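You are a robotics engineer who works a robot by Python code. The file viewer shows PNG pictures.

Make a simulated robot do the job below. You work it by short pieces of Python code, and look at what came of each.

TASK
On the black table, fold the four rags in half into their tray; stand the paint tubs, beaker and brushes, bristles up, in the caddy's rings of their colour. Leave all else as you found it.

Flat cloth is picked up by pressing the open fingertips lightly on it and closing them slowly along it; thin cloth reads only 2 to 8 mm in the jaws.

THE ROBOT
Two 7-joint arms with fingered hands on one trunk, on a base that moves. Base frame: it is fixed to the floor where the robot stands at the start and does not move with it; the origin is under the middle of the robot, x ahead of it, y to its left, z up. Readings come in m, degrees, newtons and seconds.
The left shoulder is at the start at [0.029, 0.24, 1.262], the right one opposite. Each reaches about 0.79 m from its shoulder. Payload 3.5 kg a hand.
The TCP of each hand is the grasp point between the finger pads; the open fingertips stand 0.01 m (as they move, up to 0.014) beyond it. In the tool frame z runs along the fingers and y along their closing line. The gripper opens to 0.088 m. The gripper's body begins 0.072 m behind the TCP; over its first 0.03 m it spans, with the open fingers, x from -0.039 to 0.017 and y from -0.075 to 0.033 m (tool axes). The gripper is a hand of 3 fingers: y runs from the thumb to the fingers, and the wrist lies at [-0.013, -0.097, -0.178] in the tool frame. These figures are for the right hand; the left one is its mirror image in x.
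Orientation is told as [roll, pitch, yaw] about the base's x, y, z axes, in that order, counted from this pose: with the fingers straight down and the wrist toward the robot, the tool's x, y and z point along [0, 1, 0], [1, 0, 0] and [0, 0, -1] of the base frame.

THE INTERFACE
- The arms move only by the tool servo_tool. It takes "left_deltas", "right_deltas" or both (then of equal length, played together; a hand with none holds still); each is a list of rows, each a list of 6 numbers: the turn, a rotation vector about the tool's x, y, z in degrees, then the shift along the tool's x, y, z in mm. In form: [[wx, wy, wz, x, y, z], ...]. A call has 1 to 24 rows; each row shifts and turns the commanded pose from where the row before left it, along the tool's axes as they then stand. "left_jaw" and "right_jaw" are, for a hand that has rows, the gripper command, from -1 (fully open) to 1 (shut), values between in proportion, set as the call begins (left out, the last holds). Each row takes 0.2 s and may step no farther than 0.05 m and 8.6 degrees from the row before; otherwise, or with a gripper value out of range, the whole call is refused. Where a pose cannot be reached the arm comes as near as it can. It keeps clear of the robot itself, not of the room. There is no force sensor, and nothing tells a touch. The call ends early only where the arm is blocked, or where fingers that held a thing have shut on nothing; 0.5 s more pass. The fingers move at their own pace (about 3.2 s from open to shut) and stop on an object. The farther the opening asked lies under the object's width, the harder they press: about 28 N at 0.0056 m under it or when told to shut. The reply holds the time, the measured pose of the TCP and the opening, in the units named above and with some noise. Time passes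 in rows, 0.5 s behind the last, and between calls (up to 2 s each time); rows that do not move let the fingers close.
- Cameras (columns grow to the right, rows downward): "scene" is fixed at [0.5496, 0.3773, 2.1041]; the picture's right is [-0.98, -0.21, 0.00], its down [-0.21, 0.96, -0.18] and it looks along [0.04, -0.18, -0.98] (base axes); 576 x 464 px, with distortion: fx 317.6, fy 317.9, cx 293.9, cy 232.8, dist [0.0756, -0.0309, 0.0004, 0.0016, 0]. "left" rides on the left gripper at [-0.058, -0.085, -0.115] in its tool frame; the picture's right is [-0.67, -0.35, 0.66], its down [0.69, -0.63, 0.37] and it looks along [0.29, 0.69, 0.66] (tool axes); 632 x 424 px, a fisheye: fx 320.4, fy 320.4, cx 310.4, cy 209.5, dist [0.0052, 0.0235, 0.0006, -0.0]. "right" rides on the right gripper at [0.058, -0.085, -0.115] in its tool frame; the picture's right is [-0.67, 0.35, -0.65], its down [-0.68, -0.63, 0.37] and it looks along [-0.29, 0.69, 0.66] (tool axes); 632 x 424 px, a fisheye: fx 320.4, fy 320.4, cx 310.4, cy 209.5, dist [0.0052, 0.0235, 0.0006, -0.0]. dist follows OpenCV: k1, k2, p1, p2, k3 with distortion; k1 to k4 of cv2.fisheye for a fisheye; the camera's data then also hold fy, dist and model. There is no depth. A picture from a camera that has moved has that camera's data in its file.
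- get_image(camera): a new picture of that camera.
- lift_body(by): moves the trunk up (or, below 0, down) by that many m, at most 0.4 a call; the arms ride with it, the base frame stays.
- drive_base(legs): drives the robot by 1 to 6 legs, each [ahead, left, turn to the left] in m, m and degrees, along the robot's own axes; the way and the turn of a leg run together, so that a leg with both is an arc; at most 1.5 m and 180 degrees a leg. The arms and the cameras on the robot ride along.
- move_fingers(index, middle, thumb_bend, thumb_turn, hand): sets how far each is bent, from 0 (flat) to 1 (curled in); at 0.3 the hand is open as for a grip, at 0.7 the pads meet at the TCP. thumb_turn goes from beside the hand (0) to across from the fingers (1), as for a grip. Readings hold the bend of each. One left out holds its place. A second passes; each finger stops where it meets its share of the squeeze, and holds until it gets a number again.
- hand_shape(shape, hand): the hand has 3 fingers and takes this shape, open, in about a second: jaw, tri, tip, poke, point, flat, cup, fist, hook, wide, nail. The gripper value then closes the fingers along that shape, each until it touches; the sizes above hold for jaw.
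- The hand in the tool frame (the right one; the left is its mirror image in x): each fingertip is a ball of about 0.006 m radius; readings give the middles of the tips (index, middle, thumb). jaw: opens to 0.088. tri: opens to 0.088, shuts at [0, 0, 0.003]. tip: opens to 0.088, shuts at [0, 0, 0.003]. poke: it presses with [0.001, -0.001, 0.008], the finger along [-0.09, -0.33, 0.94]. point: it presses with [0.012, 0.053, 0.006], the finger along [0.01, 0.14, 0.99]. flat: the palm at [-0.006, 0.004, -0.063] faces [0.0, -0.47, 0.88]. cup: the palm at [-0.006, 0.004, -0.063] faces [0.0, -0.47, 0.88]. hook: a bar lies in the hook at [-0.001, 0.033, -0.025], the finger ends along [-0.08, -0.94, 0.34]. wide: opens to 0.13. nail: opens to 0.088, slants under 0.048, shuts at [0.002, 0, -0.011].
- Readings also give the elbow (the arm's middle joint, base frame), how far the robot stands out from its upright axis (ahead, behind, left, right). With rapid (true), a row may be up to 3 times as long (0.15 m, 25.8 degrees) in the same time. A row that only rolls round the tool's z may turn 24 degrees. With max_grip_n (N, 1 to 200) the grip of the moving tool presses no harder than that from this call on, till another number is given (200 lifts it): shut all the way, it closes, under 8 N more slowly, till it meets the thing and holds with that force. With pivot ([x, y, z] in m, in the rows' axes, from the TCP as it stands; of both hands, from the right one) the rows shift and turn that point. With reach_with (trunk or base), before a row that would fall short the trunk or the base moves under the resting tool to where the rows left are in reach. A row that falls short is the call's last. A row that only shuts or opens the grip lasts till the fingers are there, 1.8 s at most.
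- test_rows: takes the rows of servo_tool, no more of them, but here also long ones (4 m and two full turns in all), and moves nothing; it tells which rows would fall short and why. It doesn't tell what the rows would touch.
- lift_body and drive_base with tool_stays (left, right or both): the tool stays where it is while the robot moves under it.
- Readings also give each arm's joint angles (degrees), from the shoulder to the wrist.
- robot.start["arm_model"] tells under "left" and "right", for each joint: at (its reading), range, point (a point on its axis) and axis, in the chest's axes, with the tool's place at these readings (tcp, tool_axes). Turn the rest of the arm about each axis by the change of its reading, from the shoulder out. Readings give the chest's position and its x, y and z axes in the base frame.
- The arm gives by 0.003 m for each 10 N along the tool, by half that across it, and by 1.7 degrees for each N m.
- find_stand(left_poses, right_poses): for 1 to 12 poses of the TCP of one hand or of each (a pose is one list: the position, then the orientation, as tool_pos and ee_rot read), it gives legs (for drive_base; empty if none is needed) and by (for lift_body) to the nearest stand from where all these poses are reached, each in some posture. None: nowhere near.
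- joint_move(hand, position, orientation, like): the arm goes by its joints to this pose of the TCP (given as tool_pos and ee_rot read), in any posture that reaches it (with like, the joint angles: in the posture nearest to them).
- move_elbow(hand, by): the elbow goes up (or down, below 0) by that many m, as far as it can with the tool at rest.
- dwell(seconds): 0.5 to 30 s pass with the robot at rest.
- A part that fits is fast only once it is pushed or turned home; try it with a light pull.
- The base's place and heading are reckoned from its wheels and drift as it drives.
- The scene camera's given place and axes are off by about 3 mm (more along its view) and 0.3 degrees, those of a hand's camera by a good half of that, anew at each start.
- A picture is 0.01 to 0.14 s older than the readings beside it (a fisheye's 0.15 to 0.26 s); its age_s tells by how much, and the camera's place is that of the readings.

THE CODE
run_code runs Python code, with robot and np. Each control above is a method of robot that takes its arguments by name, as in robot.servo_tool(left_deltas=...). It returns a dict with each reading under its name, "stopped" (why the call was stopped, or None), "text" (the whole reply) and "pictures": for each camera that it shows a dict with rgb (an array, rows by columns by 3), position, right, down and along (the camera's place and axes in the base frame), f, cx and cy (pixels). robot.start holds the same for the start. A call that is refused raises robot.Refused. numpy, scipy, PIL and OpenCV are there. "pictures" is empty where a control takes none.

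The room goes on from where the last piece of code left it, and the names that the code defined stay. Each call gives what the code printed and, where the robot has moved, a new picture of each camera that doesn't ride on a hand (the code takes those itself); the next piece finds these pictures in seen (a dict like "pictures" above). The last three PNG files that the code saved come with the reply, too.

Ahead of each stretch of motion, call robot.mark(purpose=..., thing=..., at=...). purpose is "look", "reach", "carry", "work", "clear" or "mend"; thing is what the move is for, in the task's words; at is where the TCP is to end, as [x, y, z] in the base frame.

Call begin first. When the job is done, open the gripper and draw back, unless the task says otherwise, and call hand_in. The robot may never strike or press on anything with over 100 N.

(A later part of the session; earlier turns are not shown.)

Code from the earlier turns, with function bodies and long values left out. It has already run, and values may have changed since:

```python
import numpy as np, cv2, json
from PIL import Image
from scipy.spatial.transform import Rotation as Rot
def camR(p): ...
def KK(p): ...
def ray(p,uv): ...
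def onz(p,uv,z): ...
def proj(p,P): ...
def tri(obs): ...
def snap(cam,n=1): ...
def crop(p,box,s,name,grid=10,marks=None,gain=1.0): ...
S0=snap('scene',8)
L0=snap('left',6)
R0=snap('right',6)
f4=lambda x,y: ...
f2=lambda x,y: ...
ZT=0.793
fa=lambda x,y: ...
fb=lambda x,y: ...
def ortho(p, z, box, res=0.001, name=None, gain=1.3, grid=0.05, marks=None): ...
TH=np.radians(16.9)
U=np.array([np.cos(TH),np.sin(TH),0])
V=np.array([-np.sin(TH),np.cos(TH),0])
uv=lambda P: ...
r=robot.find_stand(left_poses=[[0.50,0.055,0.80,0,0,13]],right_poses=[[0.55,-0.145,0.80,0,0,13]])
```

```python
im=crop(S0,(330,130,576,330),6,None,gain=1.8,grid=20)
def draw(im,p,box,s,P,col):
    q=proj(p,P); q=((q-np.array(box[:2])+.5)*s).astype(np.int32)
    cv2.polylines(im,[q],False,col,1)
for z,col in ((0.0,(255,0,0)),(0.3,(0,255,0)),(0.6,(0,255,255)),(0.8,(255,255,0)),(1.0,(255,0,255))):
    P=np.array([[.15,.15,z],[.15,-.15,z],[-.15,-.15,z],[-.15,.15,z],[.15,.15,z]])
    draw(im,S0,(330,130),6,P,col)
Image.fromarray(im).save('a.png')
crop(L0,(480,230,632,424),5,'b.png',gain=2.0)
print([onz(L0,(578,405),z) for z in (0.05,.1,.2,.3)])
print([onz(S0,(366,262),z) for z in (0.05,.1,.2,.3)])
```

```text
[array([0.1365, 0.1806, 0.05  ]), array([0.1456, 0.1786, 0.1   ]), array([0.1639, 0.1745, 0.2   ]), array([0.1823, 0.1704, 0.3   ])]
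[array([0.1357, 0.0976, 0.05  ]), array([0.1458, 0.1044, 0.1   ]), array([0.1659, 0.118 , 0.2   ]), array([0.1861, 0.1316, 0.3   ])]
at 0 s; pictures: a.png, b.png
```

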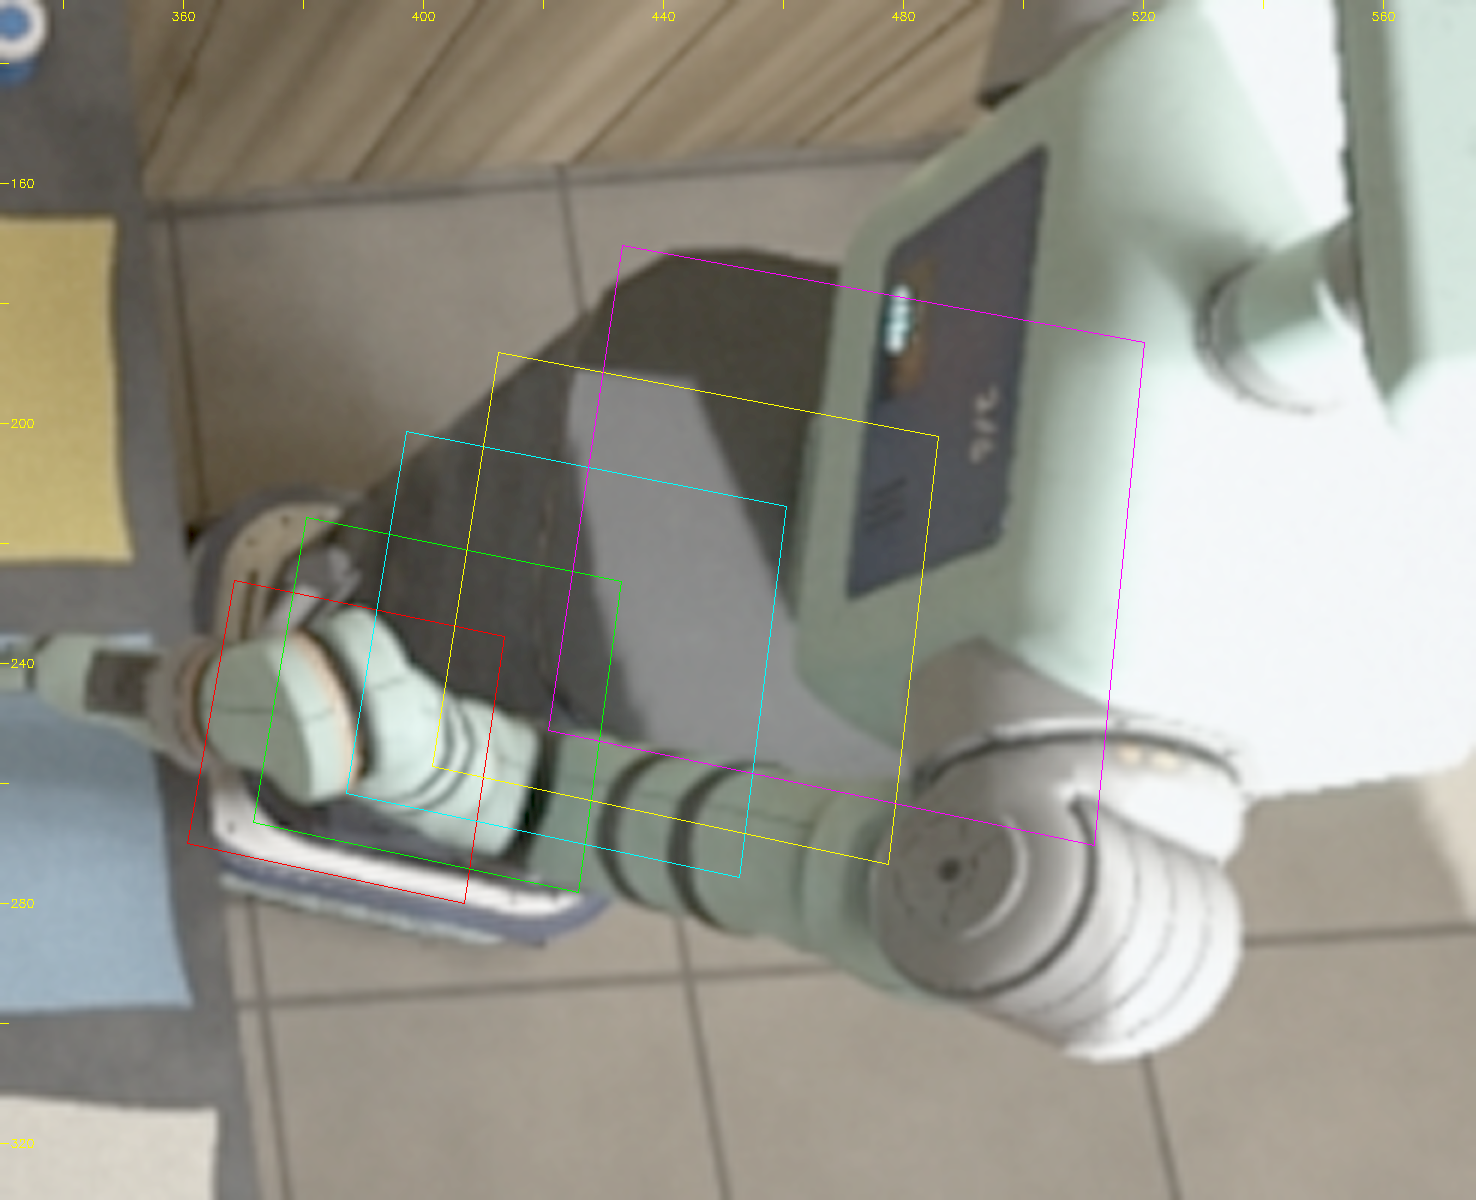

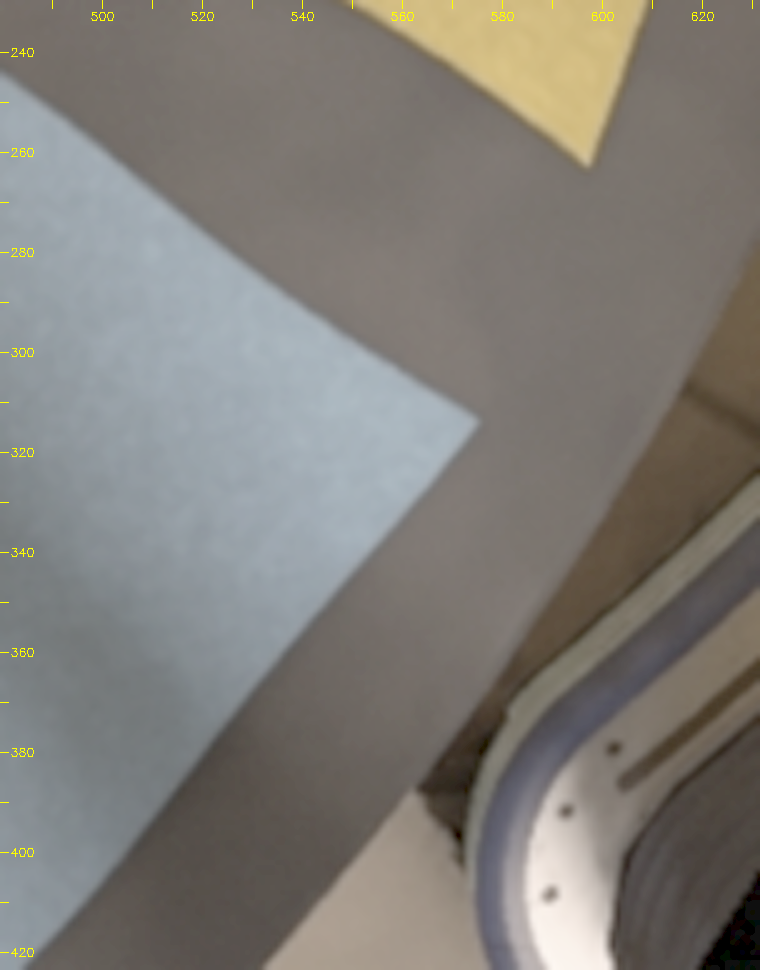

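```python
import re,time
R_DOWN=np.array([[0,1,0],[1,0,0],[0,0,-1.]]).T
def Rof(rpy): return Rot.from_euler('xyz',rpy,degrees=True).as_matrix()@R_DOWN
def rpyof(R): return Rot.from_matrix(R@R_DOWN.T).as_euler('xyz',degrees=True)
cur=robot.start
def pose(h,r=None):
    r=r or cur
    return np.array(r[h+'_tool_pos']),Rof(r[h+'_ee_rot'])
def delta(p0,R0,p1,R1):
    return list(Rot.from_matrix(R0.T@R1).as_rotvec(degrees=True))+list(R0.T@(p1-p0)*1000)
p0,Rl=pose('left')
t0=time.time()
for x in (0.70,0.74,0.78,0.80,0.82,0.84,0.86,0.88,0.9,0.93):
    d=delta(p0,Rl,np.array([x,0.23,0.80]),Rl)
    print(x,robot.test_rows(left_deltas=[[float(a) for a in d]])['text'].split('\n')[0][35:200])
print(time.time()-t0)
```

```text
0.7 row 1: the arm is stretched; short by 0.046 m and 0.0 degrees; the last pose is in reach with the trunk moved by -0.15 m; with reach_with the robot looks for a place
0.74 row 1: the arm is stretched; short by 0.082 m and 0.0 degrees; the last pose is in reach with the trunk moved by -0.2 m; with reach_with the robot looks for a place 
0.78 row 1: the arm is stretched; short by 0.118 m and 0.0 degrees; the last pose is in reach with the trunk moved by -0.25 m; with reach_with the robot looks for a place
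0.8 row 1: the arm is stretched; short by 0.137 m and 0.0 degrees; the last pose is in reach with the trunk moved by -0.3 m; with reach_with the robot looks for a place 
0.82 row 1: the arm is stretched; short by 0.155 m and 0.0 degrees; the last pose is in reach with the trunk moved by -0.25 m; with reach_with the robot looks for a place
0.84 row 1: the arm is stretched; short by 0.173 m and 0.0 degrees; the last pose is in reach with the trunk moved by -0.3 m; with reach_with the robot looks for a place 
0.86 row 1: the arm is stretched; short by 0.192 m and 0.0 degrees; no clear posture reaches the last pose from here; it does with the base 0.1 m ahead and 0.0 to the lef
0.88 row 1: the arm is stretched; short by 0.21 m and 0.0 degrees; no clear posture reaches the last pose from here; it does with the base 0.1 m ahead and 0.0 to the left
0.9 row 1: the arm is stretched; short by 0.228 m and 0.0 degrees; no clear posture reaches the last pose from here; it does with the base 0.1 m ahead and 0.0 to the lef
0.93 row 1: the arm is stretched; short by 0.256 m and 0.0 degrees; no clear posture reaches the last pose from here; it does with the base 0.2 m ahead and 0.0 to the lef
2.4031307697296143
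at 0 s; pictures: scene
```

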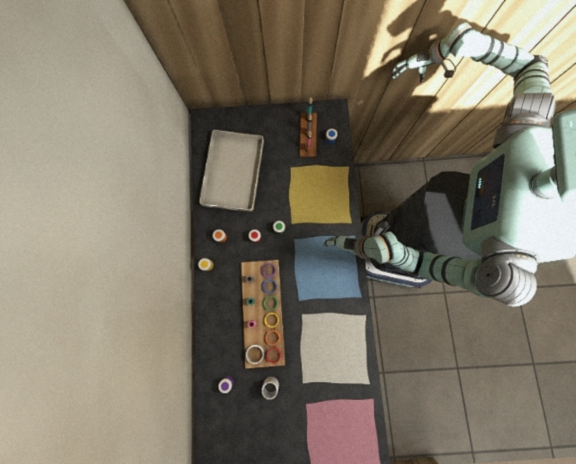

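```python
from scipy.optimize import least_squares
AM=robot.start['arm_model']
def fk(h,q):
    m=AM[h]; R=np.eye(3); t=np.zeros(3); pts=[];axs=[]
    for i in range(7):
        a=np.array(m['axis'][i]);a=a/np.linalg.norm(a);p=np.array(m['point'][i])
        pts.append(R@p+t);axs.append(R@a)
        Ri=Rot.from_rotvec(a*np.radians(q[i]-m['at'][i])).as_matrix()
        t=R@(p-Ri@p)+t; R=R@Ri
    return R@np.array(m['tcp'])+t, R@np.array(m['tool_axes']).T, np.array(pts), np.array(axs)
def chest(r=None):
    r=r or cur
    return np.array(r['chest position']),np.array(r['chest axes']).T
def fkw(h,q,C):
    p,R,pts,ax=fk(h,q); return C[1]@p+C[0],C[1]@R,pts@C[1].T+C[0],ax@C[1].T
def ikstep(h,q,p,R,C,it=30):
    q=np.array(q,float); rg=np.array(AM[h]['range'])
    for k in range(it):
        pp,RR,pts,ax=fkw(h,q,C)
        e=np.r_[p-pp,0.3*Rot.from_matrix(R@RR.T).as_rotvec()]
        if np.linalg.norm(e)<2e-4: break
        J=np.r_[np.cross(ax,pp-pts).T,0.3*ax.T]
        dq=J.T@np.linalg.solve(J@J.T+1e-4*np.eye(6),e)
        dq*=min(1,0.15/np.abs(dq).max())
        q=np.clip(q+np.degrees(dq),rg[:,0],rg[:,1])
    return q,np.linalg.norm(e)
for h in('left','right'):
    print(fkw(h,cur[h+'_joint angles'],chest())[0],fkw(h,cur[h+'_joint angles'],chest())[2])
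fc=lambda x,y:((x+.5)/6-.5+130,(y+.5)/6-.5)
print('teal tip',tri([(S0,fa(725,78)),(R0,fc(1064,265))]))
print('teal handle top',tri([(S0,fa(721,133)),(R0,fc(926,394))]))
print('grey tip',tri([(S0,fa(720,182)),(R0,fc(836,70))]))
print('grey handle top',tri([(S0,fa(718,232)),(R0,fc(708,212))]))
print('pink handle top',tri([(S0,fa(714,329)),(R0,fc(497,38))]))
print('sleeves',onz(R0,[fc(362,243),fc(560,405),fc(762,567)],ZT+0.04))
print('stand',tri([(S0,fa(760,432)),(R0,fc(160,318))]),tri([(S0,fa(765,165)),(R0,fc(738,765))]))
```

```text
[0.4222 0.1946 1.0397] [[0.0216 0.173  1.261 ]
 [0.0294 0.2399 1.2622]
 [0.0578 0.2261 1.1776]
 [0.1514 0.1926 0.9895]
 [0.2237 0.1945 1.0524]
 [0.3255 0.2073 1.2176]
 [0.3585 0.2074 1.1737]]
[ 0.3021 -0.463   1.0403] [[ 0.0216 -0.173   1.261 ]
 [ 0.0132 -0.2398  1.2632]
 [-0.0181 -0.3132  1.2206]
 [-0.0654 -0.4967  1.124 ]
 [ 0.0269 -0.5079  1.148 ]
 [ 0.2053 -0.4761  1.2182]
 [ 0.2385 -0.476   1.1743]]
teal tip (array([ 0.6436, -0.3621,  0.9667]), [0.0011752710554569317, 0.001175271055456801])
teal handle top (array([ 0.6432, -0.359 ,  0.9143]), [0.0011002797160137956, 0.001100279716013768])
grey tip (array([ 0.6321, -0.2923,  0.9649]), [0.0007355627510424404, 0.0007355627510425629])
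grey handle top (array([ 0.6308, -0.2892,  0.9134]), [0.0012576053132683383, 0.0012576053132683227])
pink handle top (array([ 0.6194, -0.2209,  0.9135]), [0.0013745642199230897, 0.0013745642199231767])
sleeves [[ 0.6301 -0.2164  0.833 ]
 [ 0.6414 -0.2879  0.833 ]
 [ 0.6555 -0.3588  0.833 ]]
stand (array([ 0.5761, -0.2008,  0.8116]), [0.00013483515867573304, 0.00013483515867564403]) (array([ 0.6125, -0.3973,  0.8161]), [0.0029919788433603583, 0.0029919788433600816])
at 0 s; pictures: none, as the robot has not moved
```

```python
from scipy.spatial.transform import Slerp
CMD={h:pose(h) for h in('left','right')}
LOG=[]
def upd(r,sync=True):
    global cur
    cur=r; LOG.append({k:v for k,v in r.items() if k!='pictures'})
    if sync:
        for h in('left','right'): CMD[h]=pose(h)
    if r.get('stopped'): print('STOPPED',r['stopped'])
    return r
def show(hs=('left','right')):
    for h in hs:
        print(h,cur[h+'_tool_pos'],cur[h+'_ee_rot'],'gap',cur[h+'_finger_gap'],'elb',cur[h+'_elbow'],'q',cur[h+'_joint angles'])
    print('t',cur['t'],'base',cur['robot x, y, heading'],'chest',cur['chest position'],'pitch',round(np.degrees(np.arcsin(-cur['chest axes'][0][2])),1),cur['trunk travel left (down, up)'],cur['stands out'])
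def ease(n,a=0.25):
    # trapezoid speed profile, n rows
    t=(np.arange(n)+.5)/n
    w=np.minimum(1,np.minimum(t,1-t)/a+0.15) if a>0 else np.ones(n)
    return np.cumsum(w)/w.sum()
def dense(wps,blend=0.04):
    # wps: list of (p,R); corners rounded; returns function of s in 0..1, length, angle
    P=[np.array(w[0],float) for w in wps]; Rs=Rot.from_matrix([w[1] for w in wps]); m=len(P)
    L=np.array([max(np.linalg.norm(P[i+1]-P[i]),(Rs[i].inv()*Rs[i+1]).magnitude()*0.33,1e-6) for i in range(m-1)])
    S=np.r_[0,np.cumsum(L)]; sl=Slerp(S,Rs); P=np.array(P)
    def lin(s): return np.array([np.interp(s,S,P[:,k]) for k in range(3)])
    def f(t):
        s=min(max(t,0),1)*S[-1]; p=lin(s)
        for i in range(1,m-1):
            b=min(blend,L[i-1]/2,L[i]/2)
            if b>0 and abs(s-S[i])<b:
                w=(s-S[i]+b)/(2*b); p=(1-w)**2*lin(S[i]-b)+2*w*(1-w)*P[i]+w*w*lin(S[i]+b)
        return p,sl(min(s,S[-1])).as_matrix()
    return f,S[-1]
def plan(paths,step=0.04,n=None,blend=0.04,a=0.25):
    F={h:dense([CMD[h]]+list(w),blend) for h,w in paths.items()}
    Lm=max(v[1] for v in F.values())
    if n is None:
        n=max(1,int(np.ceil(Lm/step)))
        while np.diff(np.r_[0,ease(n,a)]).max()*Lm>step+1e-9: n+=1
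    return {h:[F[h][0](t) for t in ease(n,a)] for h in paths}
def rows_of(h,seq,start=None):
    p,R=start or CMD[h]; out=[]
    for p1,R1 in seq:
        out.append([round(float(x),3) for x in delta(p,R,p1,R1)]); p,R=p1,R1
    return out
def play(pl,jaw=None,sync=True,**kw):
    n=len(next(iter(pl.values())))
    k=int(np.ceil(n/24)); cuts=[round(i*n/k) for i in range(k+1)]
    for c in range(k):
        args=dict(kw)
        for h,seq in pl.items():
            args[h+'_deltas']=rows_of(h,seq[cuts[c]:cuts[c+1]])
            if jaw is not None and c==0:
                j=jaw.get(h) if isinstance(jaw,dict) else jaw
                if j is not None: args[h+'_jaw']=float(j)
        r=robot.servo_tool(**args); upd(r,sync=False)
        for h,seq in pl.items(): CMD[h]=seq[cuts[c+1]-1]
        if r['stopped'] or 'short' in r['text']:
            print(r['text'][:600]); 
            for h in pl: CMD[h]=pose(h)
            return r
    for h in pl:
        p,R=pose(h); print(h,'meas-cmd mm',(p-CMD[h][0])*1000,'deg',Rot.from_matrix(R@CMD[h][1].T).as_rotvec(degrees=True).round(1))
    return r
def test(pl):
    args={}
    for h,seq in pl.items():
        if len(seq)>24: seq=[seq[int(round(i))] for i in np.linspace(0,len(seq)-1,24)]
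        args[h+'_deltas']=rows_of(h,seq)
    print(robot.test_rows(**args)['text'])
def sim(pl,C=None,q0=None,every=3):
    C=C or chest(); out={}
    for h,seq in pl.items():
        q=np.array(q0[h] if q0 else cur[h+'_joint angles'],float); out[h]=[]
        for i,(p,R) in enumerate(seq):
            q,e=ikstep(h,q,p,R,C); pts=fkw(h,q,C)[2]; out[h].append((q,pts))
            if every and (i%every==0 or i==len(seq)-1): print(h,i,'tcp',p.round(3),'elb',pts[3].round(3),'v',round(uv(pts[3])[1],3),'q',q.round(0),'err %.4f'%e)
    return out
def dirs(yaw): 
    a=np.radians(yaw); return np.array([np.cos(a),np.sin(a),0]),np.array([-np.sin(a),np.cos(a),0])
c=np.array([0.525,-0.045,1.04]);yw=13.5;eu,ev=dirs(yw)
pl=plan({'left':[(c+0.095*ev,Rof([0,0,yw]))],'right':[(c-0.095*ev,Rof([0,0,yw]))]})
test(pl);o=sim(pl)
```

```text
every row is in reach
left fingertips at the last pose, as now bent (base frame): [[0.551, 0.055, 1.04], [0.549, 0.069, 1.039], [0.453, 0.037, 1.041]]
right fingertips at the last pose, as now bent (base frame): [[0.593, -0.12, 1.04], [0.597, -0.133, 1.039], [0.498, -0.148, 1.041]]
left 0 tcp [0.425 0.189 1.038] elb [0.152 0.193 0.99 ] v 0.141 q [  23.   -7.    3.  129.   47. -144.   54.] err 0.0001
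left 3 tcp [0.444 0.155 1.039] elb [0.164 0.185 0.997] v 0.129 q [  26.   -8.   -3.  123.   39. -140.   60.] err 0.0000
left 6 tcp [0.467 0.114 1.039] elb [0.18  0.171 1.009] v 0.111 q [  30.  -10.   -8.  115.   32. -137.   66.] err 0.0000
left 9 tcp [0.489 0.072 1.04 ] elb [0.198 0.154 1.025] v 0.09 q [  35.  -12.  -11.  106.   26. -133.   73.] err 0.0000
left 12 tcp [0.503 0.047 1.04 ] elb [0.209 0.143 1.037] v 0.076 q [  39.  -13.  -13.   99.   23. -131.   77.] err 0.0001
right 0 tcp [ 0.31  -0.455  1.038] elb [-0.057 -0.499  1.124] v -0.461 q [-23.  57.  33. 128.  89. -89.  37.] err 0.0000
right 3 tcp [ 0.368 -0.378  1.039] elb [ 0.024 -0.514  1.131] v -0.498 q [ -5.  64.  12. 130.  82. -91.  53.] err 0.0000
right 6 tcp [ 0.436 -0.286  1.039] elb [ 0.135 -0.485  1.12 ] v -0.504 q [ 22.  58. -14. 125.  77. -98.  66.] err 0.0000
right 9 tcp [ 0.505 -0.194  1.04 ] elb [ 0.226 -0.415  1.11 ] v -0.462 q [  40.   44.  -27.  111.   72. -103.   68.] err 0.0000
right 12 tcp [ 0.547 -0.137  1.04 ] elb [ 0.267 -0.363  1.115] v -0.425 q [  49.   35.  -32.   98.   68. -101.   65.] err 0.0000
at 0 s; pictures: scene
```

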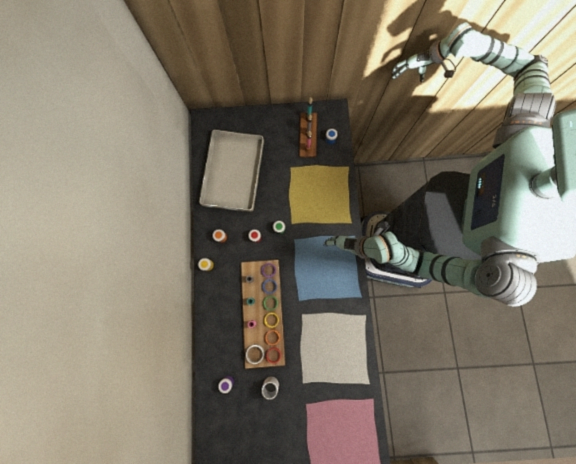

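```python
robot.mark(purpose='reach',thing='yellow rag',at=[0.525,-0.045,0.805])
r=play(pl,jaw=0.0);show()
print(cur['left_fingertips'],cur['right_fingertips'],cur['left_bend'])
print(r['text'])
L1=snap('left',4);R1=snap('right',4)
crop(L1,(0,0,632,424),2,'a.png',gain=1.3,grid=20);crop(R1,(0,0,632,424),2,'b.png',gain=1.3,grid=20)
```

```text
left meas-cmd mm [-0.6227  1.0249  1.7   ] deg [ 0.1 -0.1 -0.1]
right meas-cmd mm [-0.4773  0.4751  2.3   ] deg [-0.2 -0.1 -0.1]
left [0.5022, 0.0484, 1.0417] [0.1, -0.1, 13.4] gap 0.0438 elb [0.266, 0.241, 1.069] q [47.9, 9.8, -31.9, 101.0, 59.0, -141.9, 110.7]
right [0.5467, -0.1369, 1.0423] [-0.2, -0.1, 13.4] gap 0.0435 elb [0.267, -0.362, 1.114] q [48.7, 34.5, -31.4, 99.8, 68.1, -102.5, 65.6]
t 3.7 base [-0.0007, 0.0043, 0.2] chest [-0.0148, -0.0007, 1.2613] pitch 2.4 [-0.336, 0.118] [0.6, 0.23, 0.31, 0.44]
[[-0.0054, 0.0276, 0.0031], [0.0091, 0.0283, 0.0029], [-0.0004, -0.0287, 0.0022]] [[0.0049, 0.0277, 0.0035], [-0.0086, 0.0278, 0.0027], [-0.0007, -0.0276, 0.0025]] [0.5, 0.5, 0.5, 1.0]
t: 3.7
left_tool_pos: [0.5022, 0.0484, 1.0417]
left_ee_rot: [0.1, -0.1, 13.4]
left_finger_gap: 0.0438
left_shape: jaw
left_bend: [0.5, 0.5, 0.5, 1.0]
left_fingertips: [[-0.0054, 0.0276, 0.0031], [0.0091, 0.0283, 0.0029], [-0.0004, -0.0287, 0.0022]]
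left_joint angles: [47.9, 9.8, -31.9, 101.0, 59.0, -141.9, 110.7]
left_elbow: [0.266, 0.241, 1.069]
right_tool_pos: [0.5467, -0.1369, 1.0423]
right_ee_rot: [-0.2, -0.1, 13.4]
right_finger_gap: 0.0435
right_shape: jaw
right_bend: [0.5, 0.5, 0.5, 1.0]
right_fingertips: [[0.0049, 0.0277, 0.0035], [-0.0086, 0.0278, 0.0027], [-0.0007, -0.0276, 0.0025]]
right_joint angles: [48.7, 34.5, -31.4, 99.8, 68.1, -102.5, 65.6]
right_elbow: [0.267, -0.362, 1.114]
left joints allow a turn about the tool's z of: [190.0, -30.0]
right joints allow a turn about the tool's z of: [60.0, -120.0]
trunk travel left (down, up): [-0.336, 0.118]
robot x, y, heading: [-0.0007, 0.0043, 0.2]
stands out: [0.6, 0.23, 0.31, 0.44]
chest position: [-0.0148, -0.0007, 1.2613]
chest axes: [[0.9991, 0.0, -0.0415], [0.0, 1.0, 0.0005], [0.0415, -0.0005, 0.9991]]
at 4 s; pictures: scene, a.png, b.png
```

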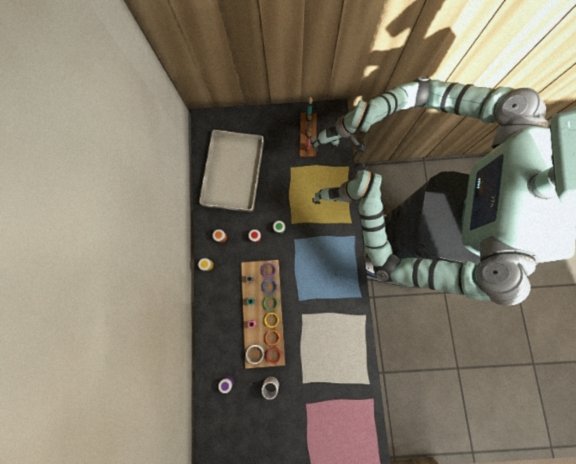

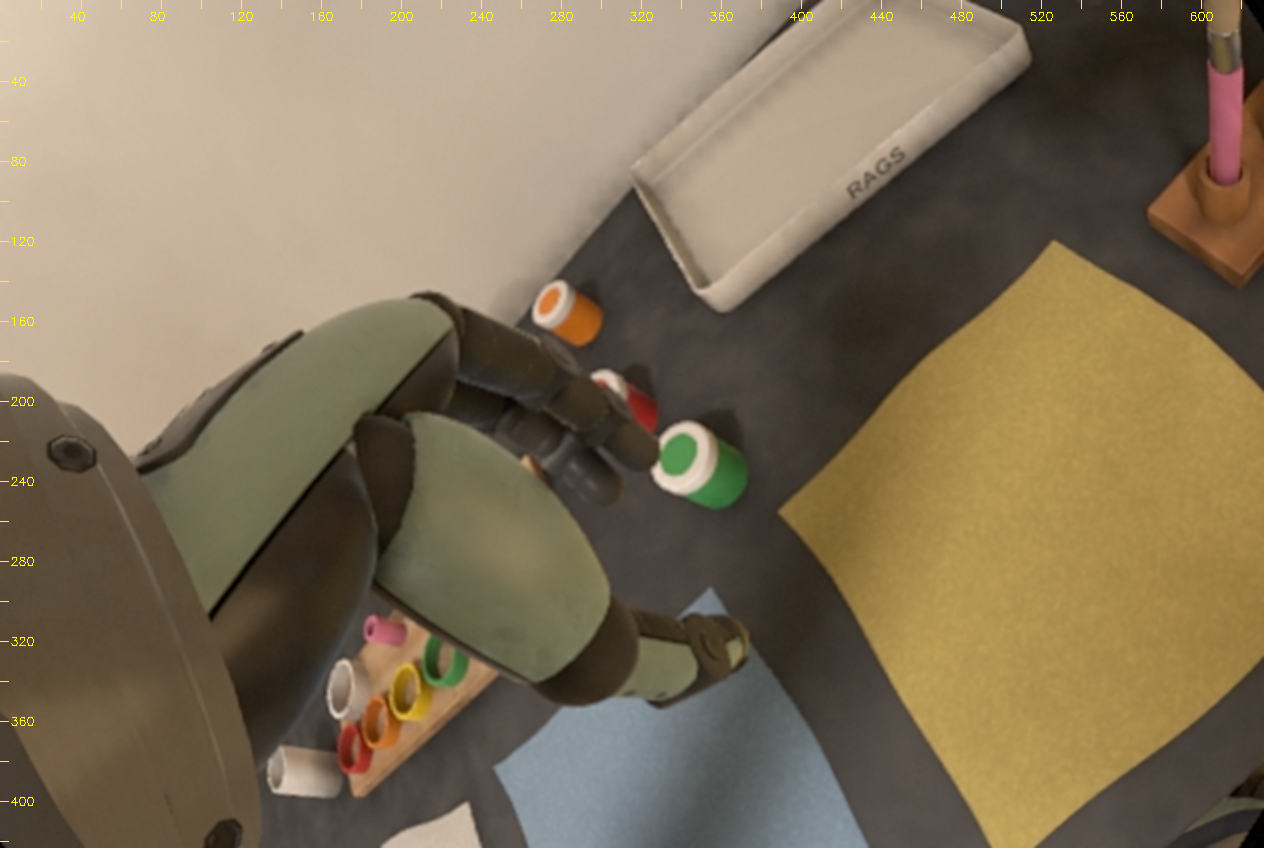

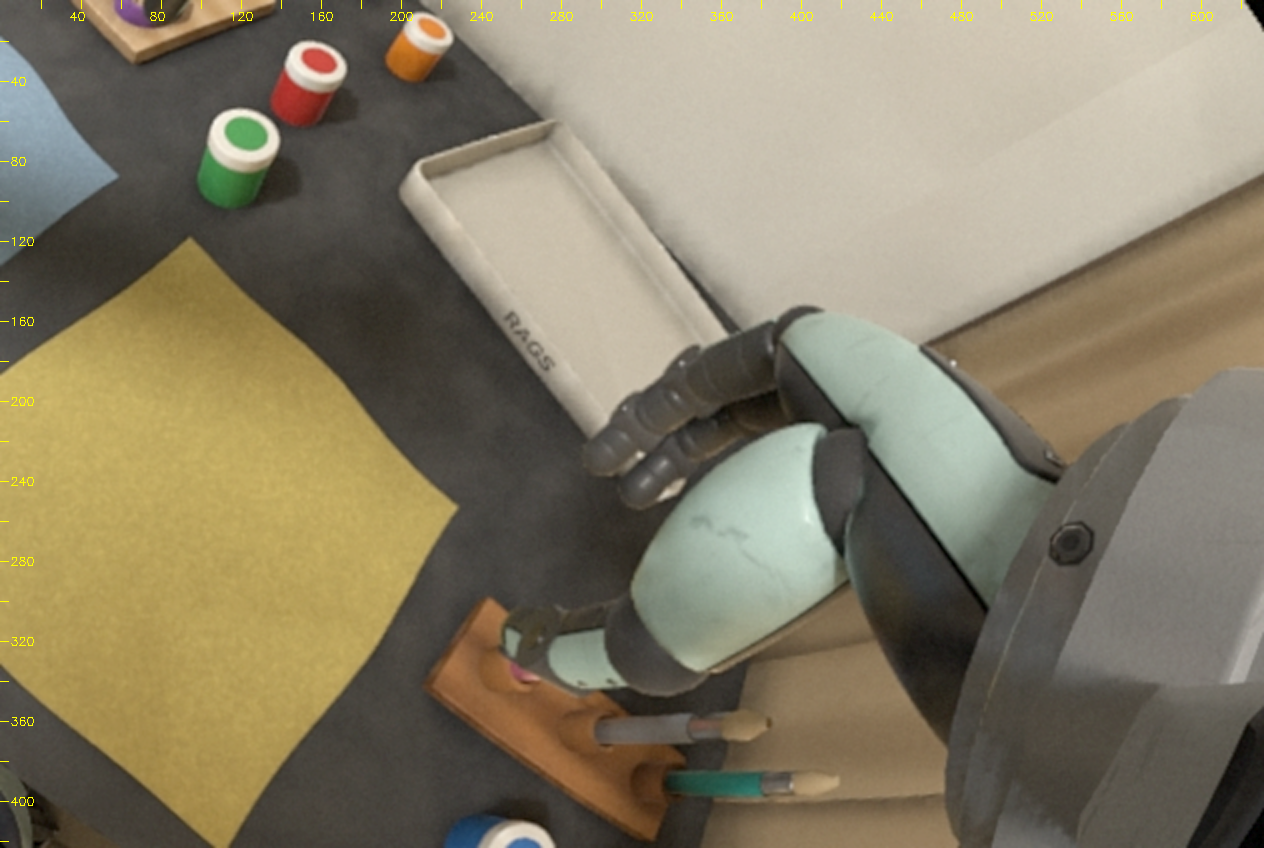

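```python
r=upd(robot.lift_body(by=-0.18));show()
L2=snap('left',4);R2=snap('right',4);S2=snap('scene',4)
crop(L2,(0,0,632,424),2,'a.png',gain=1.3,grid=20);crop(R2,(0,0,632,424),2,'b.png',gain=1.3,grid=20)
crop(S2,(280,40,576,330),4,'c.png',gain=1.5,grid=20)
```

```text
left [0.5019, 0.0491, 0.8624] [0.1, -0.1, 13.4] gap 0.0439 elb [0.355, 0.296, 0.922] q [66.5, 26.9, -45.7, 115.6, 93.5, -159.1, 148.9]
right [0.5454, -0.137, 0.8638] [0.2, -0.2, 13.4] gap 0.0435 elb [0.316, -0.408, 0.95] q [59.5, 48.8, -36.6, 116.3, 75.8, -104.9, 81.4]
t 6.6 base [-0.0008, 0.0043, 0.2] chest [0.0438, -0.0006, 1.074] pitch 13.6 [-0.156, 0.298] [0.6, 0.23, 0.36, 0.48]
at 7 s; pictures: scene, a.png, b.png, c.png
```

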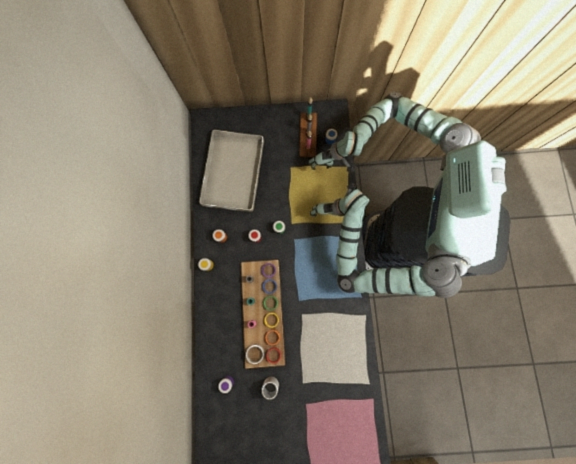

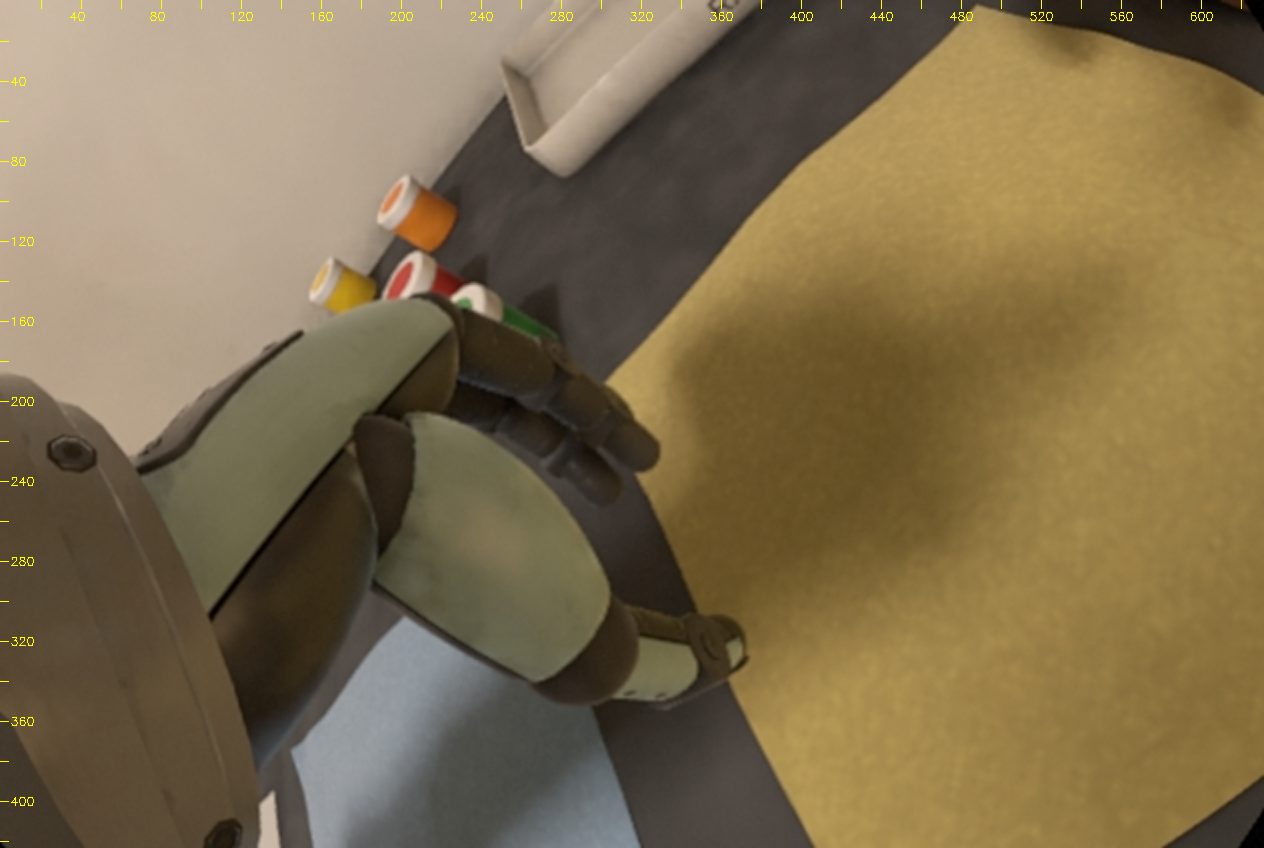

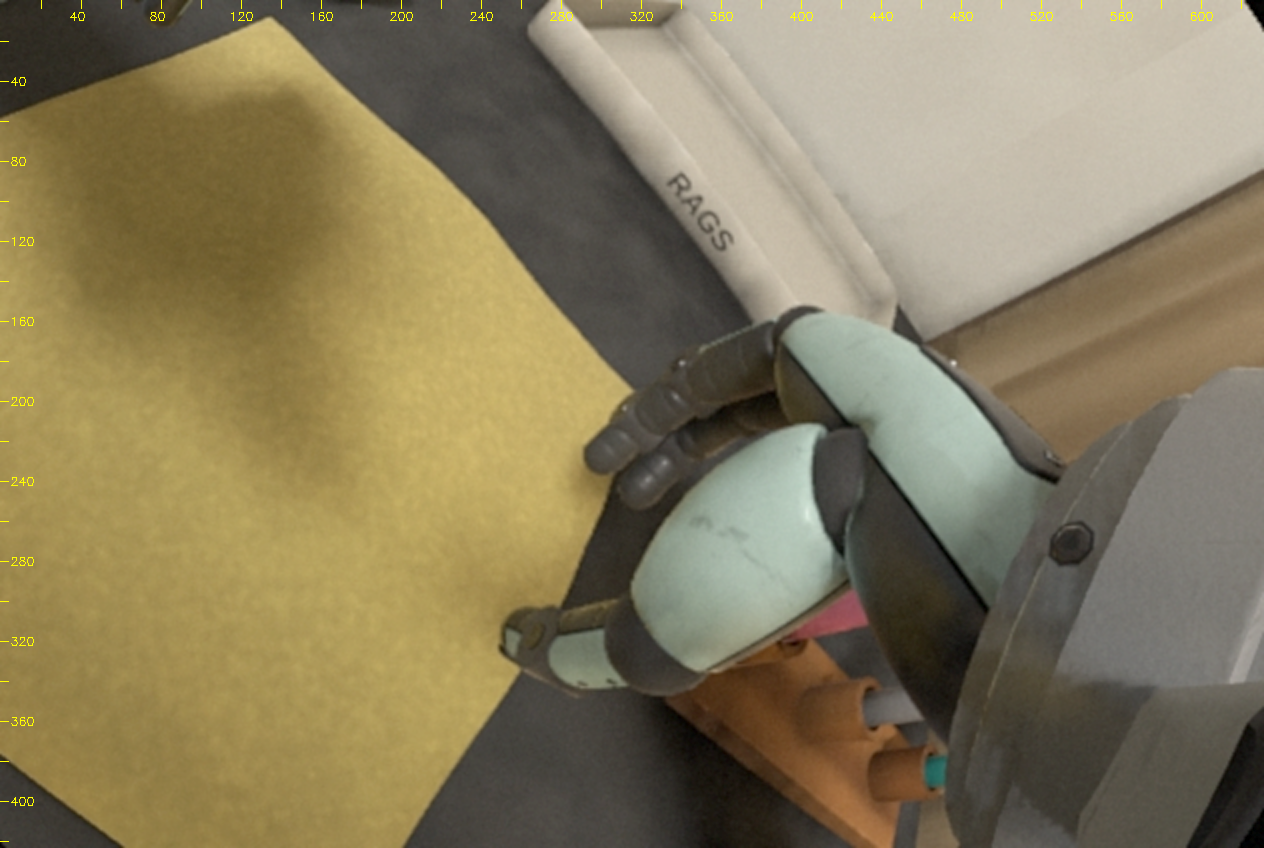

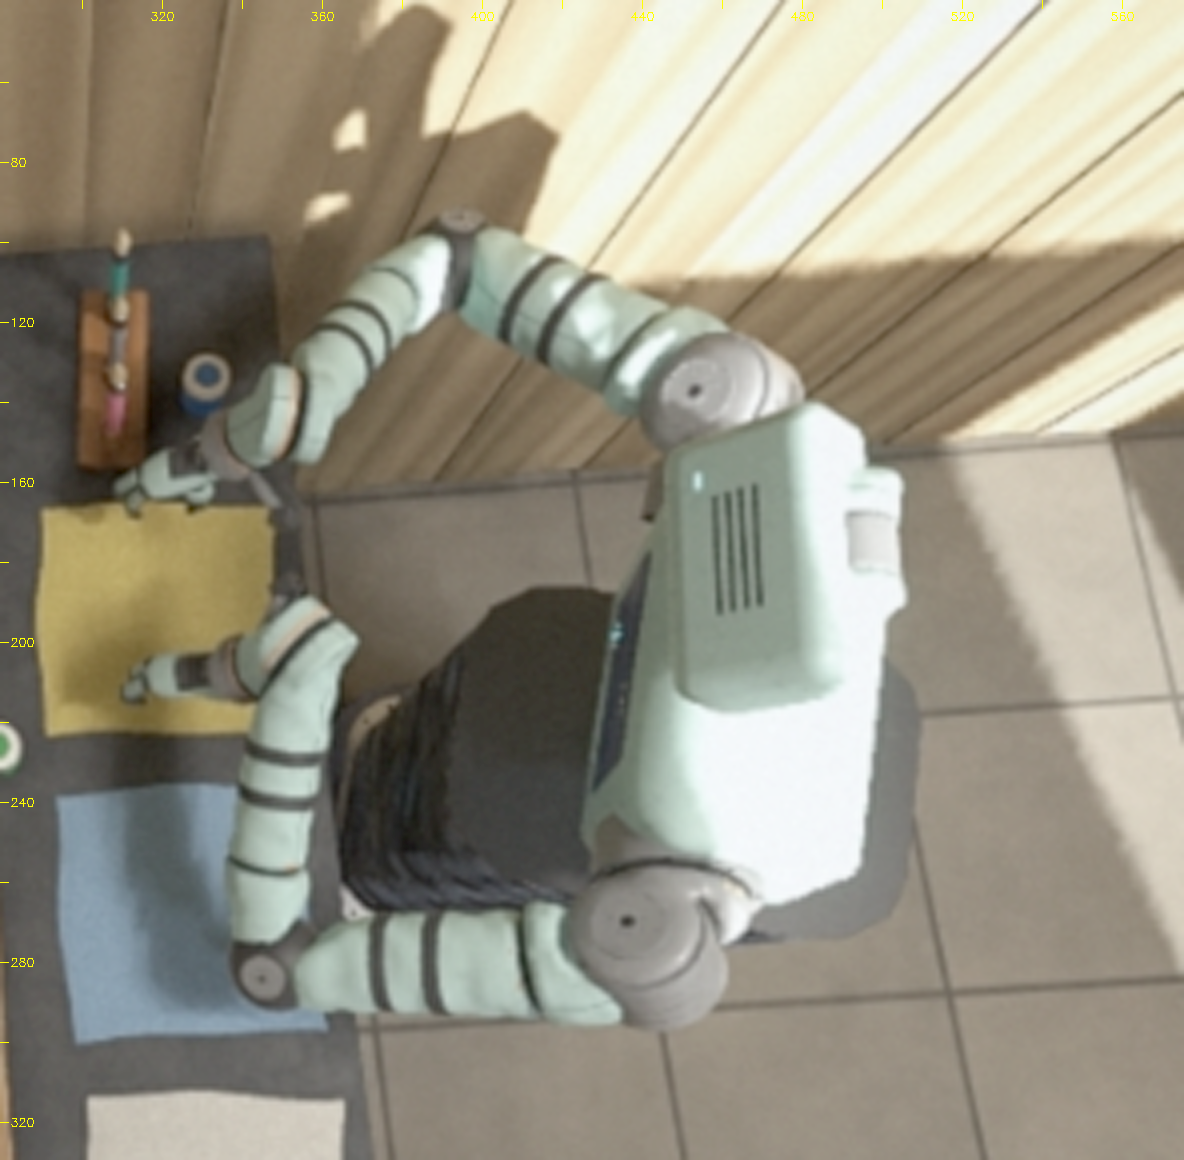

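```python
from scipy import ndimage as ndi
from scipy.spatial import cKDTree
def hsv(p): return cv2.cvtColor(cv2.GaussianBlur(p['rgb'],(3,3),0.6),cv2.COLOR_RGB2HSV).astype(float)
def edge_pts(p,poly,z,search=0.012,stepm=0.005,bgmax=110):
    # walk a rough outline (base frame), find the bright-to-dark edge along its normal in the picture
    g=p['rgb'].astype(np.float32).max(2); out=[]; sat=hsv(p)[...,1]; H,W=g.shape
    poly=np.array(poly)[:,:2]; cen=poly.mean(0)
    for i in range(4):
        a,b=poly[i],poly[(i+1)%4]; n=np.array([-(b-a)[1],(b-a)[0]]);n/=np.linalg.norm(n)
        if n@(a-cen)<0:n=-n
        m=int(np.linalg.norm(b-a)/stepm)
        for t in np.linspace(0.03,0.97,m):
            c=a+(b-a)*t; ss=np.linspace(-search,search+0.004,81)
            px=proj(p,np.c_[c+ss[:,None]*n,np.full(81,z)])
            if px.min()<3 or px[:,0].max()>W-4 or px[:,1].max()>H-4: continue
            if p['model']=='fisheye':
                if HM[p['cam']][px[:,1].astype(int),px[:,0].astype(int)].any() or np.hypot(px[:,0]-310,px[:,1]-209).max()>350: continue
            v=ndi.map_coordinates(g,[px[:,1],px[:,0]],order=1)
            hi,lo=np.median(v[:6]),np.median(v[-6:])
            if hi<lo*1.5 or lo>bgmax: continue
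            k=np.argmin(np.gradient(ndi.gaussian_filter1d(v,2)))
            if k<6 or k>74: continue
            # half level next to the steepest place
            pl_=np.linalg.norm(px[-1]-px[0])/80; w=int(min(max(2.5/pl_,3),30))
            hi,lo=v[max(k-w,0)],v[min(k+w,80)]; mid=(hi+lo)/2
            j=[j for j in range(max(k-w,0),min(k+w,80)) if v[j]>=mid>v[j+1]]
            if len(j)!=1: continue
            j=j[0];f=(v[j]-mid)/(v[j]-v[j+1]); out.append((i,t,*(px[j]+f*(px[j+1]-px[j]))))
    return np.array(out).reshape(-1,4)
HM={}
m=np.zeros((424,632),np.uint8)
cv2.fillPoly(m,[np.array([(0,180),(60,200),(140,155),(215,138),(290,160),(338,215),(330,260),(320,290),(385,300),(405,360),(390,392),(330,380),(270,350),(190,305),(140,385),(135,424),(0,424)])],1)
HM['left']=m>0;HM['right']=np.roll(m[:,::-1],-8,axis=1)>0;HM['right'][180:,600:]=True
for nme,p in dict(S0=S0,S2=S2).items(): p['cam']='scene'
for p in (L0,L1,L2): p['cam']='left'
for p in (R0,R1,R2): p['cam']='right'
RAG={'yellow':np.array([[0.6797,-0.1393],[0.4294,-0.1964],[0.3714,0.0495],[0.6197,0.1059]]),
'blue':np.array([[0.5955,0.1677],[0.3504,0.0996],[0.2777,0.3423],[0.5235,0.4097]]),
'white':np.array([[0.5021,0.4559],[0.2513,0.4044],[0.1976,0.6501],[0.4465,0.7035]])}
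views=dict(S0=S0,L0=L0,L1=L1,L2=L2,R0=R0,R1=R1,R2=R2)
E={(k,rg):edge_pts(p,RAG[rg],ZT) for k,p in views.items() for rg in RAG}
print({k:len(v) for k,v in E.items()})
def corr(p,e):
    q=dict(p);R=camR(p); R2_=R@Rot.from_rotvec(np.radians(e[3:])).as_matrix()
    q['position']=np.array(p['position'])+R@(np.array(e[:3])/1000);q['right'],q['down'],q['along']=R2_.T;return q
def disc(p,guess,r):
    # centroid of the saturated disc on a lid
    x,y=guess;h=p['rgb'].astype(float);x0,y0=int(x-r*2),int(y-r*2);w=h[y0:y0+int(4*r)+1,x0:x0+int(4*r)+1]
    w=cv2.resize(w.astype(np.float32),None,fx=4,fy=4,interpolation=cv2.INTER_CUBIC);mn=w.min(2)
    cy,cx=int((y-y0+.5)*4),int((x-x0+.5)*4); th=(mn[cy,cx]+np.percentile(mn,95))/2
    lab,_=ndi.label(mn<th);mk=lab==lab[cy,cx];yy,xx=np.nonzero(mk)
    return np.array([(xx.mean()+.5)/4-.5+x0,(yy.mean()+.5)/4-.5+y0]),mk.sum()/16
PT={'green':{'S0':(278.6,225.9),'L0':(373,141),'L1':(339,227),'R1':(122.5,66)},
'red':{'S0':(254,234.7),'L0':(321,140),'R1':(159,30)},
'orange':{'S0':(218,234.7),'L0':(284,118),'L1':(274,152),'R1':(216,14.5)},
'blue':{'S0':(331.4,133.2),'R0':(186.7,87.7)}}
for k,d in PT.items():
    for v in d:
        c_,a_=disc(views[v],d[v],5 if v=='S0' else 7 if k=='orange' else 10); print(k,v,d[v],c_,a_)
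        if np.linalg.norm(c_-d[v])<1.5: d[v]=c_
```

```text
{('S0', 'yellow'): 201, ('S0', 'blue'): 167, ('S0', 'white'): 201, ('L0', 'yellow'): 144, ('L0', 'blue'): 111, ('L0', 'white'): 37, ('L1', 'yellow'): 148, ('L1', 'blue'): 38, ('L1', 'white'): 18, ('L2', 'yellow'): 62, ('L2', 'blue'): 16, ('L2', 'white'): 0, ('R0', 'yellow'): 56, ('R0', 'blue'): 0, ('R0', 'white'): 0, ('R1', 'yellow'): 143, ('R1', 'blue'): 41, ('R1', 'white'): 0, ('R2', 'yellow'): 73, ('R2', 'blue'): 0, ('R2', 'white'): 0}
green S0 (278.6, 225.9) [278.5429 225.9431] 34.625
green L0 (373, 141) [372.6946 141.5854] 251.8125
green L1 (339, 227) [337.4105 225.5111] 1201.3125
green R1 (122.5, 66) [122.7139  66.4623] 284.5
red S0 (254, 234.7) [253.9717 234.6391] 35.5625
red L0 (321, 140) [320.7835 139.9725] 151.8125
red R1 (159, 30) [159.1554  29.9413] 170.5625
orange S0 (218, 234.7) [217.9954 234.5114] 34.25
orange L0 (284, 118) [283.3666 118.0164] 78.0
orange L1 (274, 152) [274.1285 150.2529] 88.4375
orange R1 (216, 14.5) [215.5442  13.8259] 90.6875
blue S0 (331.4, 133.2) [331.3202 133.2882] 28.25
blue R0 (186.7, 87.7) [186.7222  88.0398] 233.125
at 7 s; pictures: none, as the robot has not moved
```

```python
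NK=9
def solve(E,PT,views):
    rags=list(RAG);pk=list(PT);cams=['scene','left','right']
    def unpack(x):
        return x[0],{c:x[1+6*i:7+6*i] for i,c in enumerate(cams)},x[19:19+len(rags)*4*NK].reshape(len(rags),4,NK),x[19+len(rags)*4*NK:].reshape(-1,3)
    def res(x):
        z,ce,off,P=unpack(x);r=[]
        for c in cams: r+=list(ce[c]/(np.array([3,3,5,.3,.3,.3]) if c=='scene' else np.array([1.7,1.7,2.5,.17,.17,.17])))
        cv={k:corr(p,ce[p['cam']]) for k,p in views.items()}
        for (k,rg),e in E.items():
            if len(e)==0: continue
            W=onz(cv[k],e[:,2:],z/1000)[:,:2];poly=RAG[rg];i=e[:,0].astype(int);a=poly[i];b=poly[(i+1)%4]
            L=np.linalg.norm(b-a,axis=1);d=(b-a)/L[:,None];t=((W-a)*d).sum(1)/L;nn=(W-a)[:,0]*d[:,1]-(W-a)[:,1]*d[:,0]
            o=np.zeros(len(e))
            for s in range(4): o[i==s]=np.interp(t[i==s],np.linspace(0,1,NK),off[rags.index(rg),s])
            sig=np.linalg.norm(np.c_[W,np.full(len(W),z/1000)]-cv[k]['position'],axis=1)/320*1000*1.2+0.6
            r+=list((nn*1000-o)/sig)
        r+=list(off.ravel()/20)
        for j,k in enumerate(pk):
            for v,px in PT[k].items(): r+=list((proj(cv[v],P[j]/1000)-px)/0.4)
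        return np.array(r)
    x0=np.r_[793,np.zeros(18+len(rags)*4*NK),np.concatenate([tri([(views[v],px) for v,px in PT[k].items()])[0]*1000 for k in pk])]
    s=least_squares(res,x0,loss='soft_l1',max_nfev=30)
    cov=np.linalg.inv(s.jac.T@s.jac)
    return unpack(s.x),np.sqrt(np.diag(cov))[:19],np.sqrt(np.mean(s.fun**2))
(z,CE,OFF,P),sd,rms=solve(E,PT,views)
print(z,CE,P,sd,rms)
tiles=[]
for p,h in((L2,'left'),(R2,'right')):
    tp,Rr=pose(h);F=np.array(cur[h+'_fingertips'])@Rr.T+tp
    im=crop(p,(240,190,390,360),5,None,gain=1.6);q=corr(p,CE[h])
    for f in F:
        u_=proj(q,f);rr=0.006/np.linalg.norm(f-q['position'])*320*5
        cv2.circle(im,(int((u_[0]-240+.5)*5),int((u_[1]-190+.5)*5)),int(rr),(255,0,0),1)
    tiles.append(im)
Image.fromarray(np.hstack(tiles)).save('a.png')
for z0 in (.7,.8,.9,1.0): print(z0,onz(S0,(420,220),z0),onz(S2,(391,225),z0-.17))
```

```text
800.7573087923804 {'scene': array([ 0.7058,  0.3658,  0.1559, -0.0652,  0.212 ,  0.1253]), 'left': array([-0.4666,  1.8656,  3.4438, -0.0208,  0.1751, -0.0533]), 'right': array([-0.3141, -1.3365, -4.8404, -0.4582,  0.2045, -0.2486])} [[ 658.8454  138.8575  851.0638]
 [ 747.3014  193.5742  850.6539]
 [ 887.091   223.4903  850.0852]
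 [ 526.6573 -296.0563  851.4087]] [1.8239 2.922  2.7227 2.8581 0.1209 0.1333 0.1188 1.3534 1.2659 1.8179
 0.0986 0.1013 0.0684 1.3452 1.1077 1.8979 0.0947 0.1404 0.0776] 0.23295589984736315
0.7 [ 0.0652 -0.0503  0.7   ] [ 0.1425 -0.0468  0.53  ]
0.8 [ 0.0997 -0.0199  0.8   ] [ 0.1683 -0.0198  0.63  ]
0.9 [0.1342 0.0106 0.9   ] [0.1942 0.0071 0.73  ]
1.0 [0.1687 0.041  1.    ] [0.2201 0.0341 0.83  ]
at 7 s; pictures: a.png
```

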